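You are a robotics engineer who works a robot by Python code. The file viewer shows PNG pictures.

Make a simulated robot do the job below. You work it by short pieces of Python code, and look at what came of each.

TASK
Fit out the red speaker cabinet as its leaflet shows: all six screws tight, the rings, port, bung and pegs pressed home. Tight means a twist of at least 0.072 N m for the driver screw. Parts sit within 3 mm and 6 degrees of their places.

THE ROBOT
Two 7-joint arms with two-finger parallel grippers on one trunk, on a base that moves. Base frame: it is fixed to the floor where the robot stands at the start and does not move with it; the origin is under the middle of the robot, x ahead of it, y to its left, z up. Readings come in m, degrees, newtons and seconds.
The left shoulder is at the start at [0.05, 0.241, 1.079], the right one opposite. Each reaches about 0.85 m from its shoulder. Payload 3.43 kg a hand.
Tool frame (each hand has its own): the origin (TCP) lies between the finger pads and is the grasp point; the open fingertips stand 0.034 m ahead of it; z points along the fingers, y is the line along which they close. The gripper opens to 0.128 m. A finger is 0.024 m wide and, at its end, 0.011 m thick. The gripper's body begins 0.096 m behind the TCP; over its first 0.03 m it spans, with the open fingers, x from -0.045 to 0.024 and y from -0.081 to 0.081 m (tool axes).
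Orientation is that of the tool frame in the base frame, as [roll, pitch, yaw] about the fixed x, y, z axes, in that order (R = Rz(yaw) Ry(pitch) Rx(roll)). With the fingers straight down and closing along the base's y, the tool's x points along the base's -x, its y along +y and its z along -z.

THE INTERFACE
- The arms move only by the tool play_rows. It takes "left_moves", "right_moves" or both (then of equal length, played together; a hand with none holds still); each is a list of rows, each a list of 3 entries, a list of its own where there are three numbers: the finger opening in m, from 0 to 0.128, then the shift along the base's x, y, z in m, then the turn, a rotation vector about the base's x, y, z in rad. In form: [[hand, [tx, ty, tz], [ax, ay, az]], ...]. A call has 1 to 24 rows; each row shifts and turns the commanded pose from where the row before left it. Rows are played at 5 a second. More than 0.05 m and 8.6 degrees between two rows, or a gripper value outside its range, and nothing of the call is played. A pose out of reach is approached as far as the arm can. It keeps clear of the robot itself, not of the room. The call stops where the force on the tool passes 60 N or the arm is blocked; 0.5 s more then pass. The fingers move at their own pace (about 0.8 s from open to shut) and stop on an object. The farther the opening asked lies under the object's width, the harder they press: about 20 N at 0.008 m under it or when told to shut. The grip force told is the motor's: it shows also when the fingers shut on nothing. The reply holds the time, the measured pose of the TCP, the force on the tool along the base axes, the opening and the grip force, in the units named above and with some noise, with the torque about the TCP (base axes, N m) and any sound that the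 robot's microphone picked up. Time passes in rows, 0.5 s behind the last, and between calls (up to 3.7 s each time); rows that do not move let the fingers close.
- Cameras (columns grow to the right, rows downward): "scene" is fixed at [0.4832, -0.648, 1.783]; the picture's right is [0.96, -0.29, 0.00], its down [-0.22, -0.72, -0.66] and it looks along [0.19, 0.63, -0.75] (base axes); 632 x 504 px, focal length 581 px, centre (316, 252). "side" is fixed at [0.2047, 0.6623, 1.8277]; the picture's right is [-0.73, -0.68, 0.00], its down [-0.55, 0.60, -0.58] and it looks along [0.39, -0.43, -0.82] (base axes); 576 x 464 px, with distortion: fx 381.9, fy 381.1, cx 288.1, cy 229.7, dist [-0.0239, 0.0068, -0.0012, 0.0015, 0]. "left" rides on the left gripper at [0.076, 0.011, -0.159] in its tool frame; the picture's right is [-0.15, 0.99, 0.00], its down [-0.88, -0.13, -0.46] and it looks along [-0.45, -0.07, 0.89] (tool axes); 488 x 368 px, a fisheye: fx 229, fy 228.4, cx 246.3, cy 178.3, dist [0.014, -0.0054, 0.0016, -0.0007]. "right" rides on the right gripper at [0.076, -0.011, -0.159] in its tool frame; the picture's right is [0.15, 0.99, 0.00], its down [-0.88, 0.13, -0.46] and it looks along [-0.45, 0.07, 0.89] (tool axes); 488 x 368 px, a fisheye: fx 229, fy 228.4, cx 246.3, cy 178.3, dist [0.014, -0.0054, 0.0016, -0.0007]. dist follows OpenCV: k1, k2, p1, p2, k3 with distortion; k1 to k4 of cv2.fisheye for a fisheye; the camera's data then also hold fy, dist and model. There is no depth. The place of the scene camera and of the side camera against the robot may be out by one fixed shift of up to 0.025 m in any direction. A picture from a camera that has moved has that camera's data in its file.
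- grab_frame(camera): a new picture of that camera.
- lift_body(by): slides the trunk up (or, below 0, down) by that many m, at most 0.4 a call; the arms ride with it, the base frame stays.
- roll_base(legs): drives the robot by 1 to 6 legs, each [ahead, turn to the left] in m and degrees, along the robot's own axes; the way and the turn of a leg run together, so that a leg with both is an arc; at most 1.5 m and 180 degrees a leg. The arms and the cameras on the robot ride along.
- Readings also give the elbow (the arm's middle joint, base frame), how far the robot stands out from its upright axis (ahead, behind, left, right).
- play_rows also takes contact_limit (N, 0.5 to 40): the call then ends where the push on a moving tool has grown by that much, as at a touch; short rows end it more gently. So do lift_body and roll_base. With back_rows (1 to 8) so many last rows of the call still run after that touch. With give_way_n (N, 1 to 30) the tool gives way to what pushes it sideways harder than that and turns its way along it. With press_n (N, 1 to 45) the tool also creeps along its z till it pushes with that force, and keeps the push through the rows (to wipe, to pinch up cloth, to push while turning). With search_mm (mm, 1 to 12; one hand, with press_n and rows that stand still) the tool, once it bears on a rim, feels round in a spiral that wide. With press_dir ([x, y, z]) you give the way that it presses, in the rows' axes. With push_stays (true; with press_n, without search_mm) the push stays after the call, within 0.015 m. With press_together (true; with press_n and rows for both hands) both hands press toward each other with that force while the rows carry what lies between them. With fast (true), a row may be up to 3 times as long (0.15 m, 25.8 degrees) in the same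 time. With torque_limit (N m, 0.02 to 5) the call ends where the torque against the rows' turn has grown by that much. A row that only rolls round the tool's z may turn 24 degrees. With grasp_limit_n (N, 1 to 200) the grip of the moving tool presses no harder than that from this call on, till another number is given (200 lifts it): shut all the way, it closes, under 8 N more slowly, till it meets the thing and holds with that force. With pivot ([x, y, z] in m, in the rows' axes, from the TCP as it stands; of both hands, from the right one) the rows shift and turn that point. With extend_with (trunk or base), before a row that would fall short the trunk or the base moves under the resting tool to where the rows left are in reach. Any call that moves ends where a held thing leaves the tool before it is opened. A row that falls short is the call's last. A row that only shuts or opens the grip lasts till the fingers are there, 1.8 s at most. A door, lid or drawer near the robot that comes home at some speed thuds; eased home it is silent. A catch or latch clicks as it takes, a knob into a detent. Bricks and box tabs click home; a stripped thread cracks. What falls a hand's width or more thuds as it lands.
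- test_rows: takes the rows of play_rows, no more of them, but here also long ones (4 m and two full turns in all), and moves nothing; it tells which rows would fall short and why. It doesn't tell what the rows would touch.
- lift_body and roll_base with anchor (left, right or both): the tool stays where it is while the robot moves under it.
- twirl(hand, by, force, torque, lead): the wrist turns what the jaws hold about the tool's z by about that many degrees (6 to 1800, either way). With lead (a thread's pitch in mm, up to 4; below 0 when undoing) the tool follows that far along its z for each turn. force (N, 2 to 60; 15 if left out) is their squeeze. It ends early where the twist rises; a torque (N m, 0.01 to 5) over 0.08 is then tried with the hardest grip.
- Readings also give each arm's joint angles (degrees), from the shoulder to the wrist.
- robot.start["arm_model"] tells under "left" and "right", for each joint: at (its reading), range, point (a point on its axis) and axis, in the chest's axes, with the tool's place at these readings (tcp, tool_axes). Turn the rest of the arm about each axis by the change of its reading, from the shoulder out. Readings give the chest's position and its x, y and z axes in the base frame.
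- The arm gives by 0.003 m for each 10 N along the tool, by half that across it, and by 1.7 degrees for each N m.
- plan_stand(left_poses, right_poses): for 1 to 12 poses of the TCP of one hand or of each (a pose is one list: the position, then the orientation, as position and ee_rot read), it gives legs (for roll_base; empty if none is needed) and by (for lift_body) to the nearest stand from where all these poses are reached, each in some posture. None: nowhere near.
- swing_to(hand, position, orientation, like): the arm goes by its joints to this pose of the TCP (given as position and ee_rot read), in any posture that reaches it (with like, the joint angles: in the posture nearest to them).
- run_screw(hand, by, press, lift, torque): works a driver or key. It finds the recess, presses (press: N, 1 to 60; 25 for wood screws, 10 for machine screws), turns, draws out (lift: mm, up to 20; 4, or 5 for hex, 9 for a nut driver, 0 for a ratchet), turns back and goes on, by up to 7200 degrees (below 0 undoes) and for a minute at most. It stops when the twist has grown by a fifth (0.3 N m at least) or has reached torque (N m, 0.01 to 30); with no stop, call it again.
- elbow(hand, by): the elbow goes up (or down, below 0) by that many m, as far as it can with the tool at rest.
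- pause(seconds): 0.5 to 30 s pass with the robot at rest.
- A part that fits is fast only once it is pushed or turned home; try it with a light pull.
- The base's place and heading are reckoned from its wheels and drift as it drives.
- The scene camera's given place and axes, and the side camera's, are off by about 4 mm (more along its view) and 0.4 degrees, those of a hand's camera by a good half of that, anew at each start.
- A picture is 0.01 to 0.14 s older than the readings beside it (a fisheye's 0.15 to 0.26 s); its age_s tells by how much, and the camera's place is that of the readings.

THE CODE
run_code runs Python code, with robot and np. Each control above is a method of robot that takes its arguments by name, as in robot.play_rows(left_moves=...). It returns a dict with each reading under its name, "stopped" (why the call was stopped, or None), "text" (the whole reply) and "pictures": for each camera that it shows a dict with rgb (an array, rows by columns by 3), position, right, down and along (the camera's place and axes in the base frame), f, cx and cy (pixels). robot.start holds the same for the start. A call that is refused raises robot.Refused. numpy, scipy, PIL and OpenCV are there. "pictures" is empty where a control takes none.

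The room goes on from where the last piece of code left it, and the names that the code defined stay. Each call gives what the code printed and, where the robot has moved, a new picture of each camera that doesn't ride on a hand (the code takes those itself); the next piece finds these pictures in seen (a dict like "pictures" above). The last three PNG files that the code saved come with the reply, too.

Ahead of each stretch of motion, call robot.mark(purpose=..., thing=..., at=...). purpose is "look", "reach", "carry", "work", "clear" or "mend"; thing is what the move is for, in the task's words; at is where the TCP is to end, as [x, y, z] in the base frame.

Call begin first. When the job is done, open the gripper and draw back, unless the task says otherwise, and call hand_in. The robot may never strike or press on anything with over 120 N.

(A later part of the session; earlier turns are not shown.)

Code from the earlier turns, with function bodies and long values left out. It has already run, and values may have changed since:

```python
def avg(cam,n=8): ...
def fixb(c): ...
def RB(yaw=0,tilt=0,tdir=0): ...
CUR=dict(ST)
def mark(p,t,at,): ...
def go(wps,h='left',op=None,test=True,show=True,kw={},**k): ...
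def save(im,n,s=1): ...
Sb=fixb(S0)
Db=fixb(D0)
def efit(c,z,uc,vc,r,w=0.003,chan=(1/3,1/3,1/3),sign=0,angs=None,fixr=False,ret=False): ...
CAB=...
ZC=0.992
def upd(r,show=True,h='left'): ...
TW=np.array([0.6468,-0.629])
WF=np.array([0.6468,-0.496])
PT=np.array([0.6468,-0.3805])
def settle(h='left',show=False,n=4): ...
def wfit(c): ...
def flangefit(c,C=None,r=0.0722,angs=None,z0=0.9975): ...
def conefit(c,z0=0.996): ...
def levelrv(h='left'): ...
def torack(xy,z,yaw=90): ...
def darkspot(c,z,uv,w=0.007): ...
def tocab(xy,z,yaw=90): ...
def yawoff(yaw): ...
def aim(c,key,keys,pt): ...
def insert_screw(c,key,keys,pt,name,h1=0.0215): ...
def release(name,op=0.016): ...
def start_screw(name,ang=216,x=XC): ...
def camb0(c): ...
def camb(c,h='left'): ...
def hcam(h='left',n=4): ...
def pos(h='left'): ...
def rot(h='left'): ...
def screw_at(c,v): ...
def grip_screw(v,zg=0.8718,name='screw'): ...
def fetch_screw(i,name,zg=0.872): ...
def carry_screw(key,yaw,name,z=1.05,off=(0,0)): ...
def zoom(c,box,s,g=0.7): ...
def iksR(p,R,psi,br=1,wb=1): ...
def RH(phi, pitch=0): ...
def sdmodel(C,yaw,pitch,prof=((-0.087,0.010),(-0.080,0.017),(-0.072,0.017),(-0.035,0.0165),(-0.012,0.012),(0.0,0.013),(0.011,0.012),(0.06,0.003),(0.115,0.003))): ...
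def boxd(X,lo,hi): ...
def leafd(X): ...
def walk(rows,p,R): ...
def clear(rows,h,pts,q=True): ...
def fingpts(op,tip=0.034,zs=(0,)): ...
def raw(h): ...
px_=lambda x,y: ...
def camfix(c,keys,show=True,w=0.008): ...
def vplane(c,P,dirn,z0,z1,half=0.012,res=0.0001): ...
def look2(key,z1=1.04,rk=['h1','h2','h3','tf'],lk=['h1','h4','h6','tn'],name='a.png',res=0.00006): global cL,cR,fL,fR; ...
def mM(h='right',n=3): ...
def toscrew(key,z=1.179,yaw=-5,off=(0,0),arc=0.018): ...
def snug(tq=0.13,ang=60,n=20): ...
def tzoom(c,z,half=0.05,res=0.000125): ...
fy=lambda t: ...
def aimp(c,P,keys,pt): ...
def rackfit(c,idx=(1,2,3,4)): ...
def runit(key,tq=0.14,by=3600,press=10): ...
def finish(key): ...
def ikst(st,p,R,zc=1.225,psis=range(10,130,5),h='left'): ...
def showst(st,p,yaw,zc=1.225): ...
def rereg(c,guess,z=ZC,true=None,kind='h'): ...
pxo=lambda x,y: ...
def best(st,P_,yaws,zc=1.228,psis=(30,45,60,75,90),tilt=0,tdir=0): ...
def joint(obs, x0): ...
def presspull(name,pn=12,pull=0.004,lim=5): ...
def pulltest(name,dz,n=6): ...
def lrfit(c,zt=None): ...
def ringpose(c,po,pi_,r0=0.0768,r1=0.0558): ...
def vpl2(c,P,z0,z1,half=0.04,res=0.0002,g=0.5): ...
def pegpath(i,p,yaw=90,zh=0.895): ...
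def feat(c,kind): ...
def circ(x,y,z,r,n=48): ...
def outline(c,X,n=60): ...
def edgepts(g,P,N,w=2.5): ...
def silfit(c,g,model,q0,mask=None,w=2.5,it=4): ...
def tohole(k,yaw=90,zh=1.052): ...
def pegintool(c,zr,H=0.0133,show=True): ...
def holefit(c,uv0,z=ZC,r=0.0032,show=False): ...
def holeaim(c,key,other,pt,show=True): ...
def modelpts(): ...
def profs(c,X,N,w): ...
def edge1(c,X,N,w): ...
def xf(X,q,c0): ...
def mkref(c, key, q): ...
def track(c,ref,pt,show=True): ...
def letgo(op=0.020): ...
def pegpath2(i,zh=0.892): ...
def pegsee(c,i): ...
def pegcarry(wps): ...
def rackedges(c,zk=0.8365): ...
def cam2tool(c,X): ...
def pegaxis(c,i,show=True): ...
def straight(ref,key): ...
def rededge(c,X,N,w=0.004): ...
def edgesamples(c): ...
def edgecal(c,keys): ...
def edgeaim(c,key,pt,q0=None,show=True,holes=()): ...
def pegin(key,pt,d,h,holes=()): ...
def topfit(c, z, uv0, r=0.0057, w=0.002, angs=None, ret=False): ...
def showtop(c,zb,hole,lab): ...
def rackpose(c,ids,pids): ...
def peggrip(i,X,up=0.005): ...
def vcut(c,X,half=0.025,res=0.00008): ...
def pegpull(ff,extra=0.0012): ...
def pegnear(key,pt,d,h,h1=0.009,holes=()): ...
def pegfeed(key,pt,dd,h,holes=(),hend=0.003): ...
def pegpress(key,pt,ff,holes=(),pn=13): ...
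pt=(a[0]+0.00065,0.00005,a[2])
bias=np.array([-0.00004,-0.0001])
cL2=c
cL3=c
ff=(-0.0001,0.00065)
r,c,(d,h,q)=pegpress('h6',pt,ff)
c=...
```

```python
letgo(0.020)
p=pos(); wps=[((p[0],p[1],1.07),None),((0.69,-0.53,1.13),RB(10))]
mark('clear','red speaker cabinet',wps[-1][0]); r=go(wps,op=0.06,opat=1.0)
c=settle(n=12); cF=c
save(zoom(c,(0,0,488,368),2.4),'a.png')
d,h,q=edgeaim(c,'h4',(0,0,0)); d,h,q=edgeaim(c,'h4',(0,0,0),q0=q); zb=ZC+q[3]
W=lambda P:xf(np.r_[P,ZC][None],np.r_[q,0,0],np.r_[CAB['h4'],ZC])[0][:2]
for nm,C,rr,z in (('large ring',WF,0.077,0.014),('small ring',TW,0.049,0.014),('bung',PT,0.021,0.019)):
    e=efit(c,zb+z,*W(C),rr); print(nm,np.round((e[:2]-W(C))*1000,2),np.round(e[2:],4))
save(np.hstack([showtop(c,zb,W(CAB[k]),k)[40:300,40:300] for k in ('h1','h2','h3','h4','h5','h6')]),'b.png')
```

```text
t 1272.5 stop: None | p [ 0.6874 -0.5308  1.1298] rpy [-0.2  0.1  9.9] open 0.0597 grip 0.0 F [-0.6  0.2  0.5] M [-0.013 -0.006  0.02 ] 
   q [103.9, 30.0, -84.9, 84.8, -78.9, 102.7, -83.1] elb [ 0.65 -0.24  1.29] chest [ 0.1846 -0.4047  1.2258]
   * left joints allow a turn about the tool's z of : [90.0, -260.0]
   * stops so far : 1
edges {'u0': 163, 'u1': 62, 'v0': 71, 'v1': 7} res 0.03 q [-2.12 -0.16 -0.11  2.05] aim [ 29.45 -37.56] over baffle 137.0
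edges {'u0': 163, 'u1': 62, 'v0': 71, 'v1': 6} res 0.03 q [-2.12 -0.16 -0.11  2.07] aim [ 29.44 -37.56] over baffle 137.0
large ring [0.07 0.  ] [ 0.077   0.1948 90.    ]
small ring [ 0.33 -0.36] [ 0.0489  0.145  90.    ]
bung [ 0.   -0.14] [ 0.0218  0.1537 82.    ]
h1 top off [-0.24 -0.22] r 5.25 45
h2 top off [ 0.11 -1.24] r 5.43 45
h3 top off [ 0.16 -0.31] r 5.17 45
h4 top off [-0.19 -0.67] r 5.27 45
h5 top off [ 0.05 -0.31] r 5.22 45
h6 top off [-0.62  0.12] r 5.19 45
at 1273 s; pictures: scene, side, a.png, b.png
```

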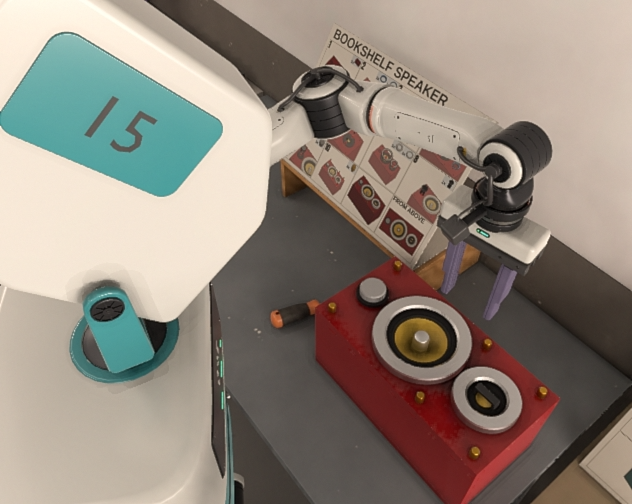

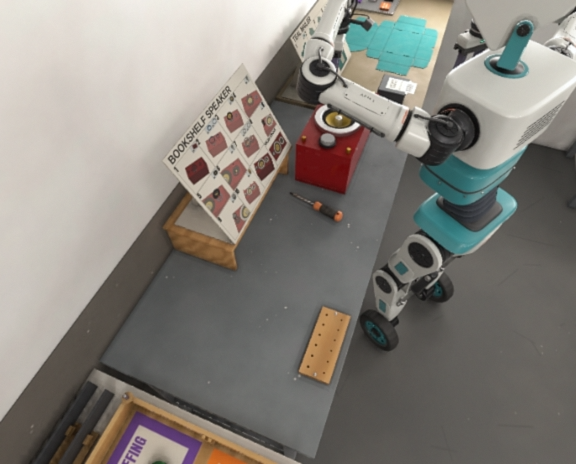

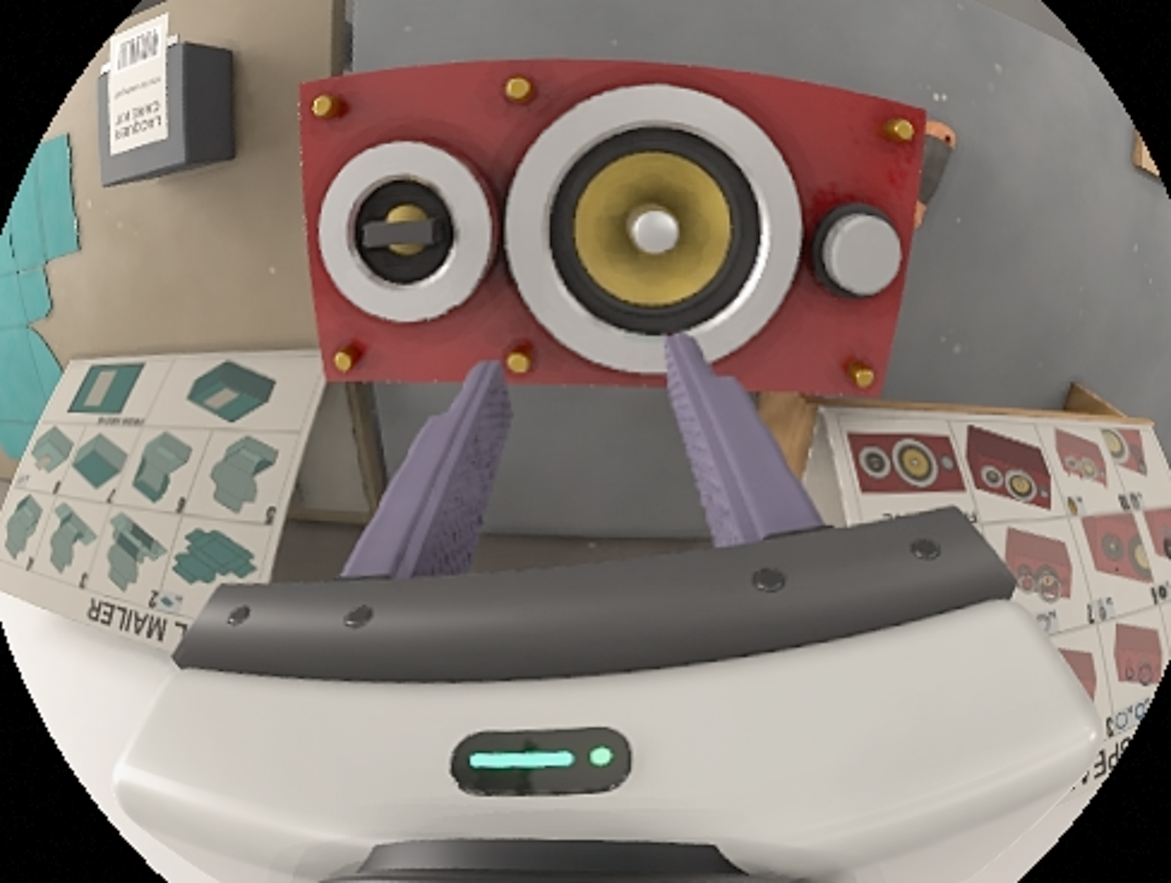

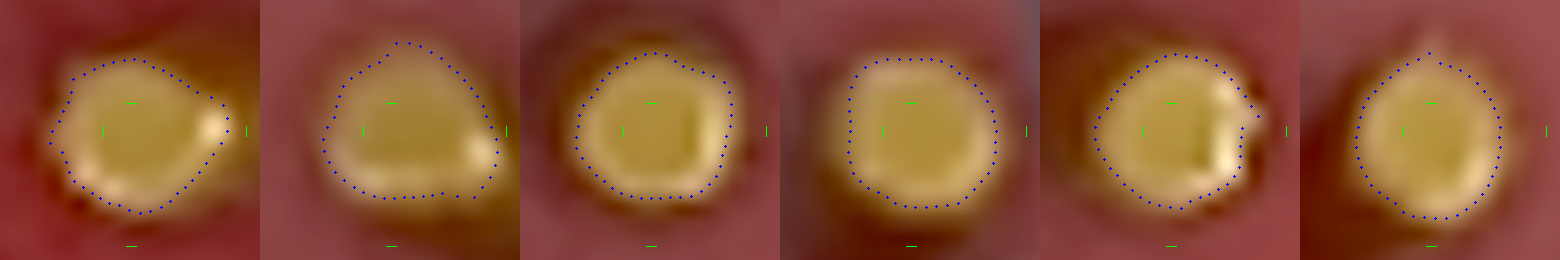

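```python
wps=[((0.60,-0.15,1.14),RB(70))]
mark('clear','red speaker cabinet',wps[-1][0]); r=go(wps,op=0.06)
upd(robot.pause(seconds=1.0))
sc=fixb(avg('scene',8)); save(zoom(sc,(260,220,600,504),3.6),'a.png')
save(np.hstack([zoom(Sb,(0,0,632,504),1.1),zoom(sc,(0,0,632,504),1.1)]),'b.png')
sd=fixb(avg('side',6)); save(np.hstack([zoom(Db,(0,0,576,464),1.2),zoom(sd,(0,0,576,464),1.2)]),'c.png')
print(CUR['right_opening'],CUR['right_grip_force'],pos('right'))
```

```text
NOT PLAYED left hand would fall short: row 9, 10, 11 (row 9: joint 6 at its end (1 is at the shoulder); short by 0.03 m and 5.0 degrees; another posture of the arm reaches the last pose; with extend_with the robot looks for a place from which the rows are in reach)
t 1274.0 stop: None | p [ 0.6887 -0.53    1.1309] rpy [-0.1  0.1 10. ] open 0.0597 grip 0.0 F [-1.   1.1  0. ] M [-0.029 -0.021  0.   ] 
   q [103.9, 29.8, -84.9, 84.6, -78.9, 102.7, -83.2] elb [ 0.65 -0.24  1.29] chest [ 0.1846 -0.4045  1.2258]
   * left_mean force : [0.03, -0.19, -0.18]
   * right_mean force : [-0.15, 0.07, -0.09]
   * stops so far : 1
0.0564 0.0 [ 0.2981 -0.8139  1.0592]
at 1274 s; pictures: scene, side, a.png, b.png, c.png
```

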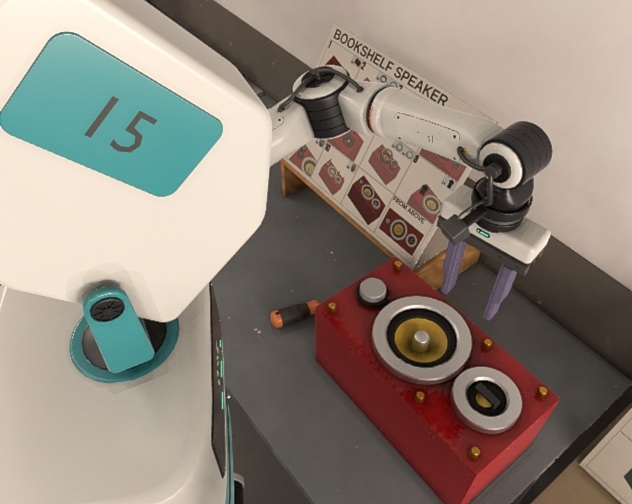

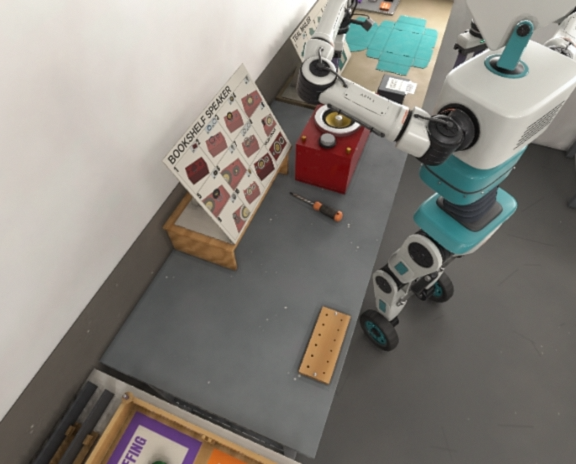

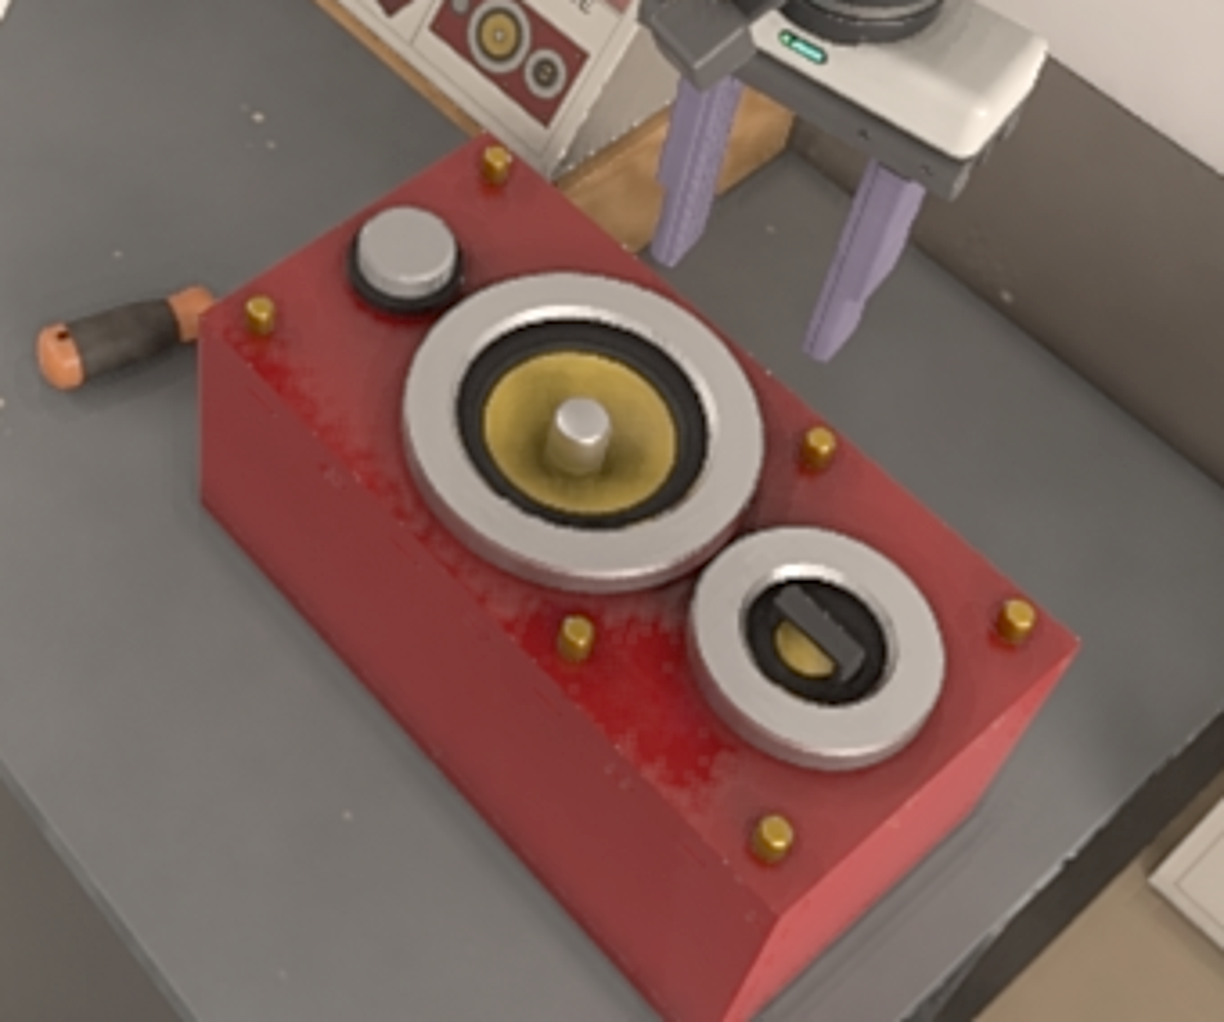

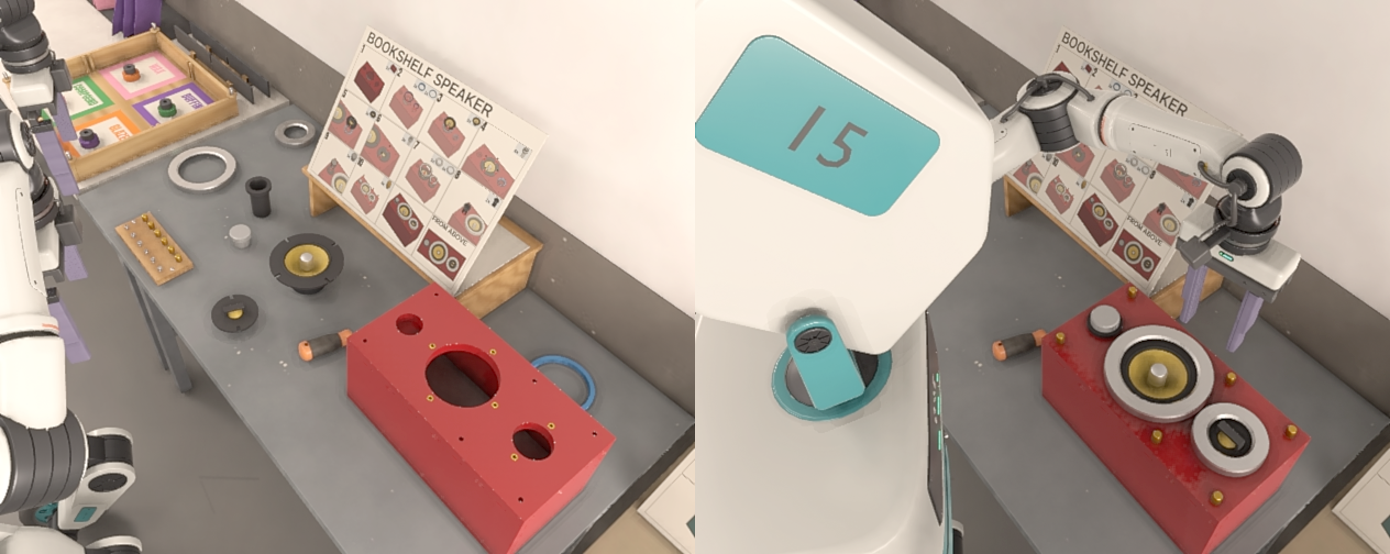

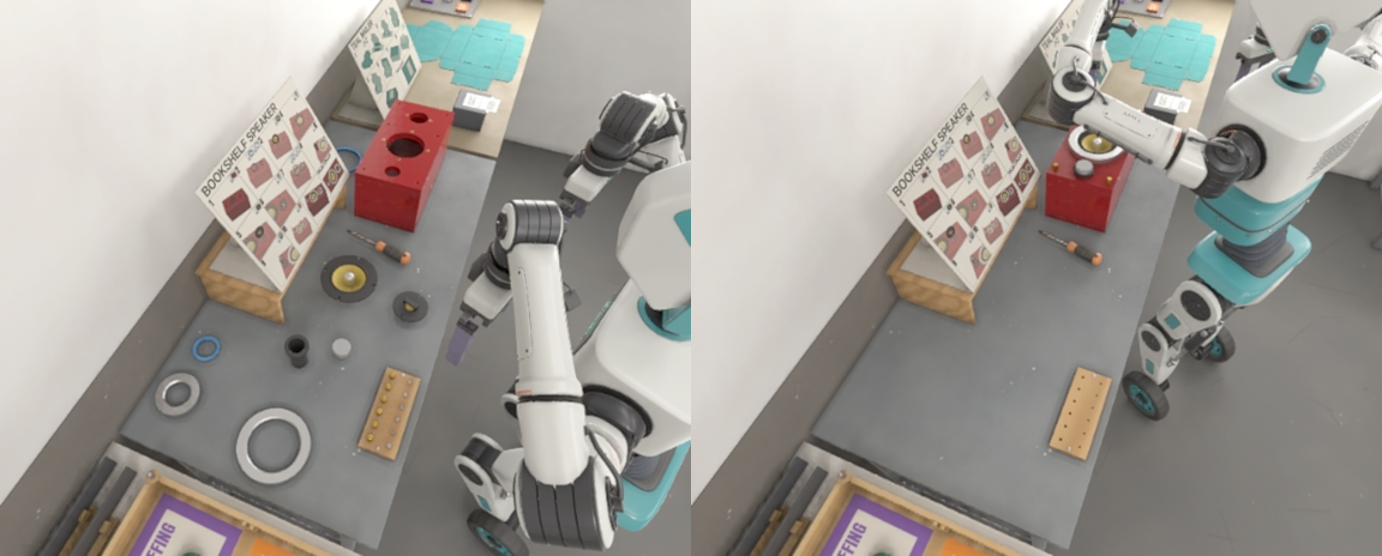

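```python
wps=[((0.655,-0.34,1.11),RB(45)),((0.62,-0.12,1.07),RB(80))]
mark('clear','red speaker cabinet',wps[-1][0]); r=go(wps,op=0.06)
sc=fixb(avg('scene',8)); save(zoom(sc,(260,220,600,504),3.2),'a.png')
```

```text
t 1276.6 stop: None | p [ 0.6227 -0.1207  1.0687] rpy [ 0.1  0.2 80.1] open 0.0597 grip 0.1 F [ 0.  -0.2  0.2] M [ 0.009 -0.004  0.01 ] 
   q [100.1, 111.2, -79.7, 128.5, -80.1, 107.6, -51.0] elb [0.42 0.08 1.21] chest [ 0.1842 -0.4056  1.2238]
   * left joints allow a turn about the tool's z of : [120.0, -220.0]
   * stops so far : 1
at 1277 s; pictures: scene, side, a.png
```

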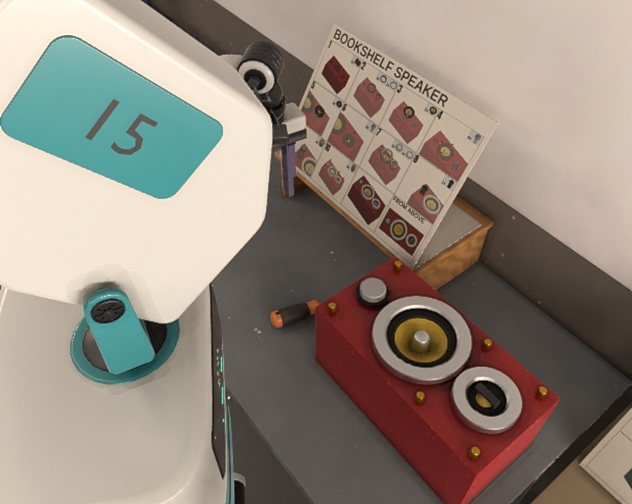

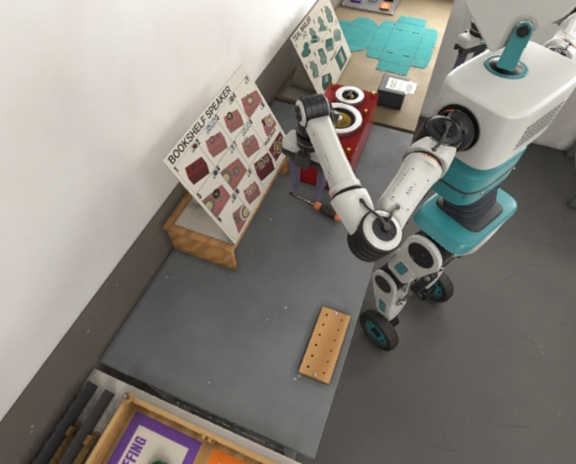

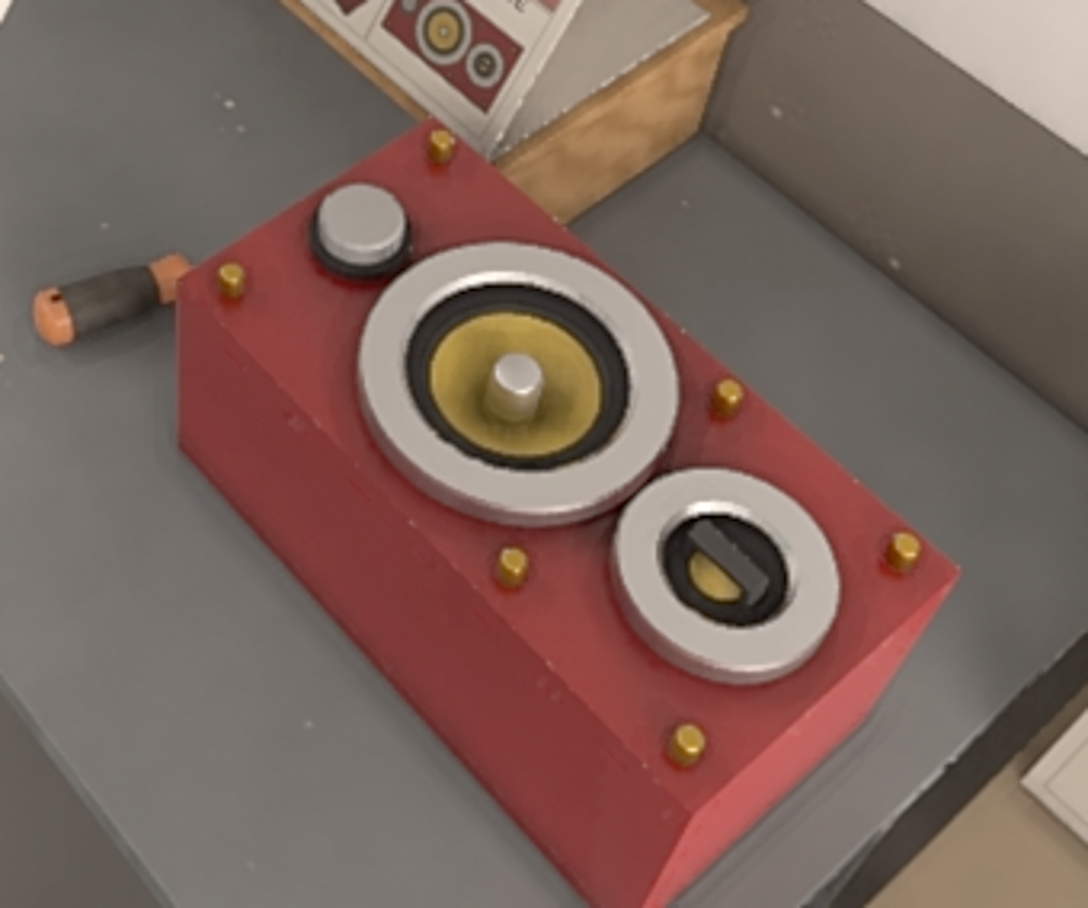

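Request:
hand_in()

```text
Handed in.
```

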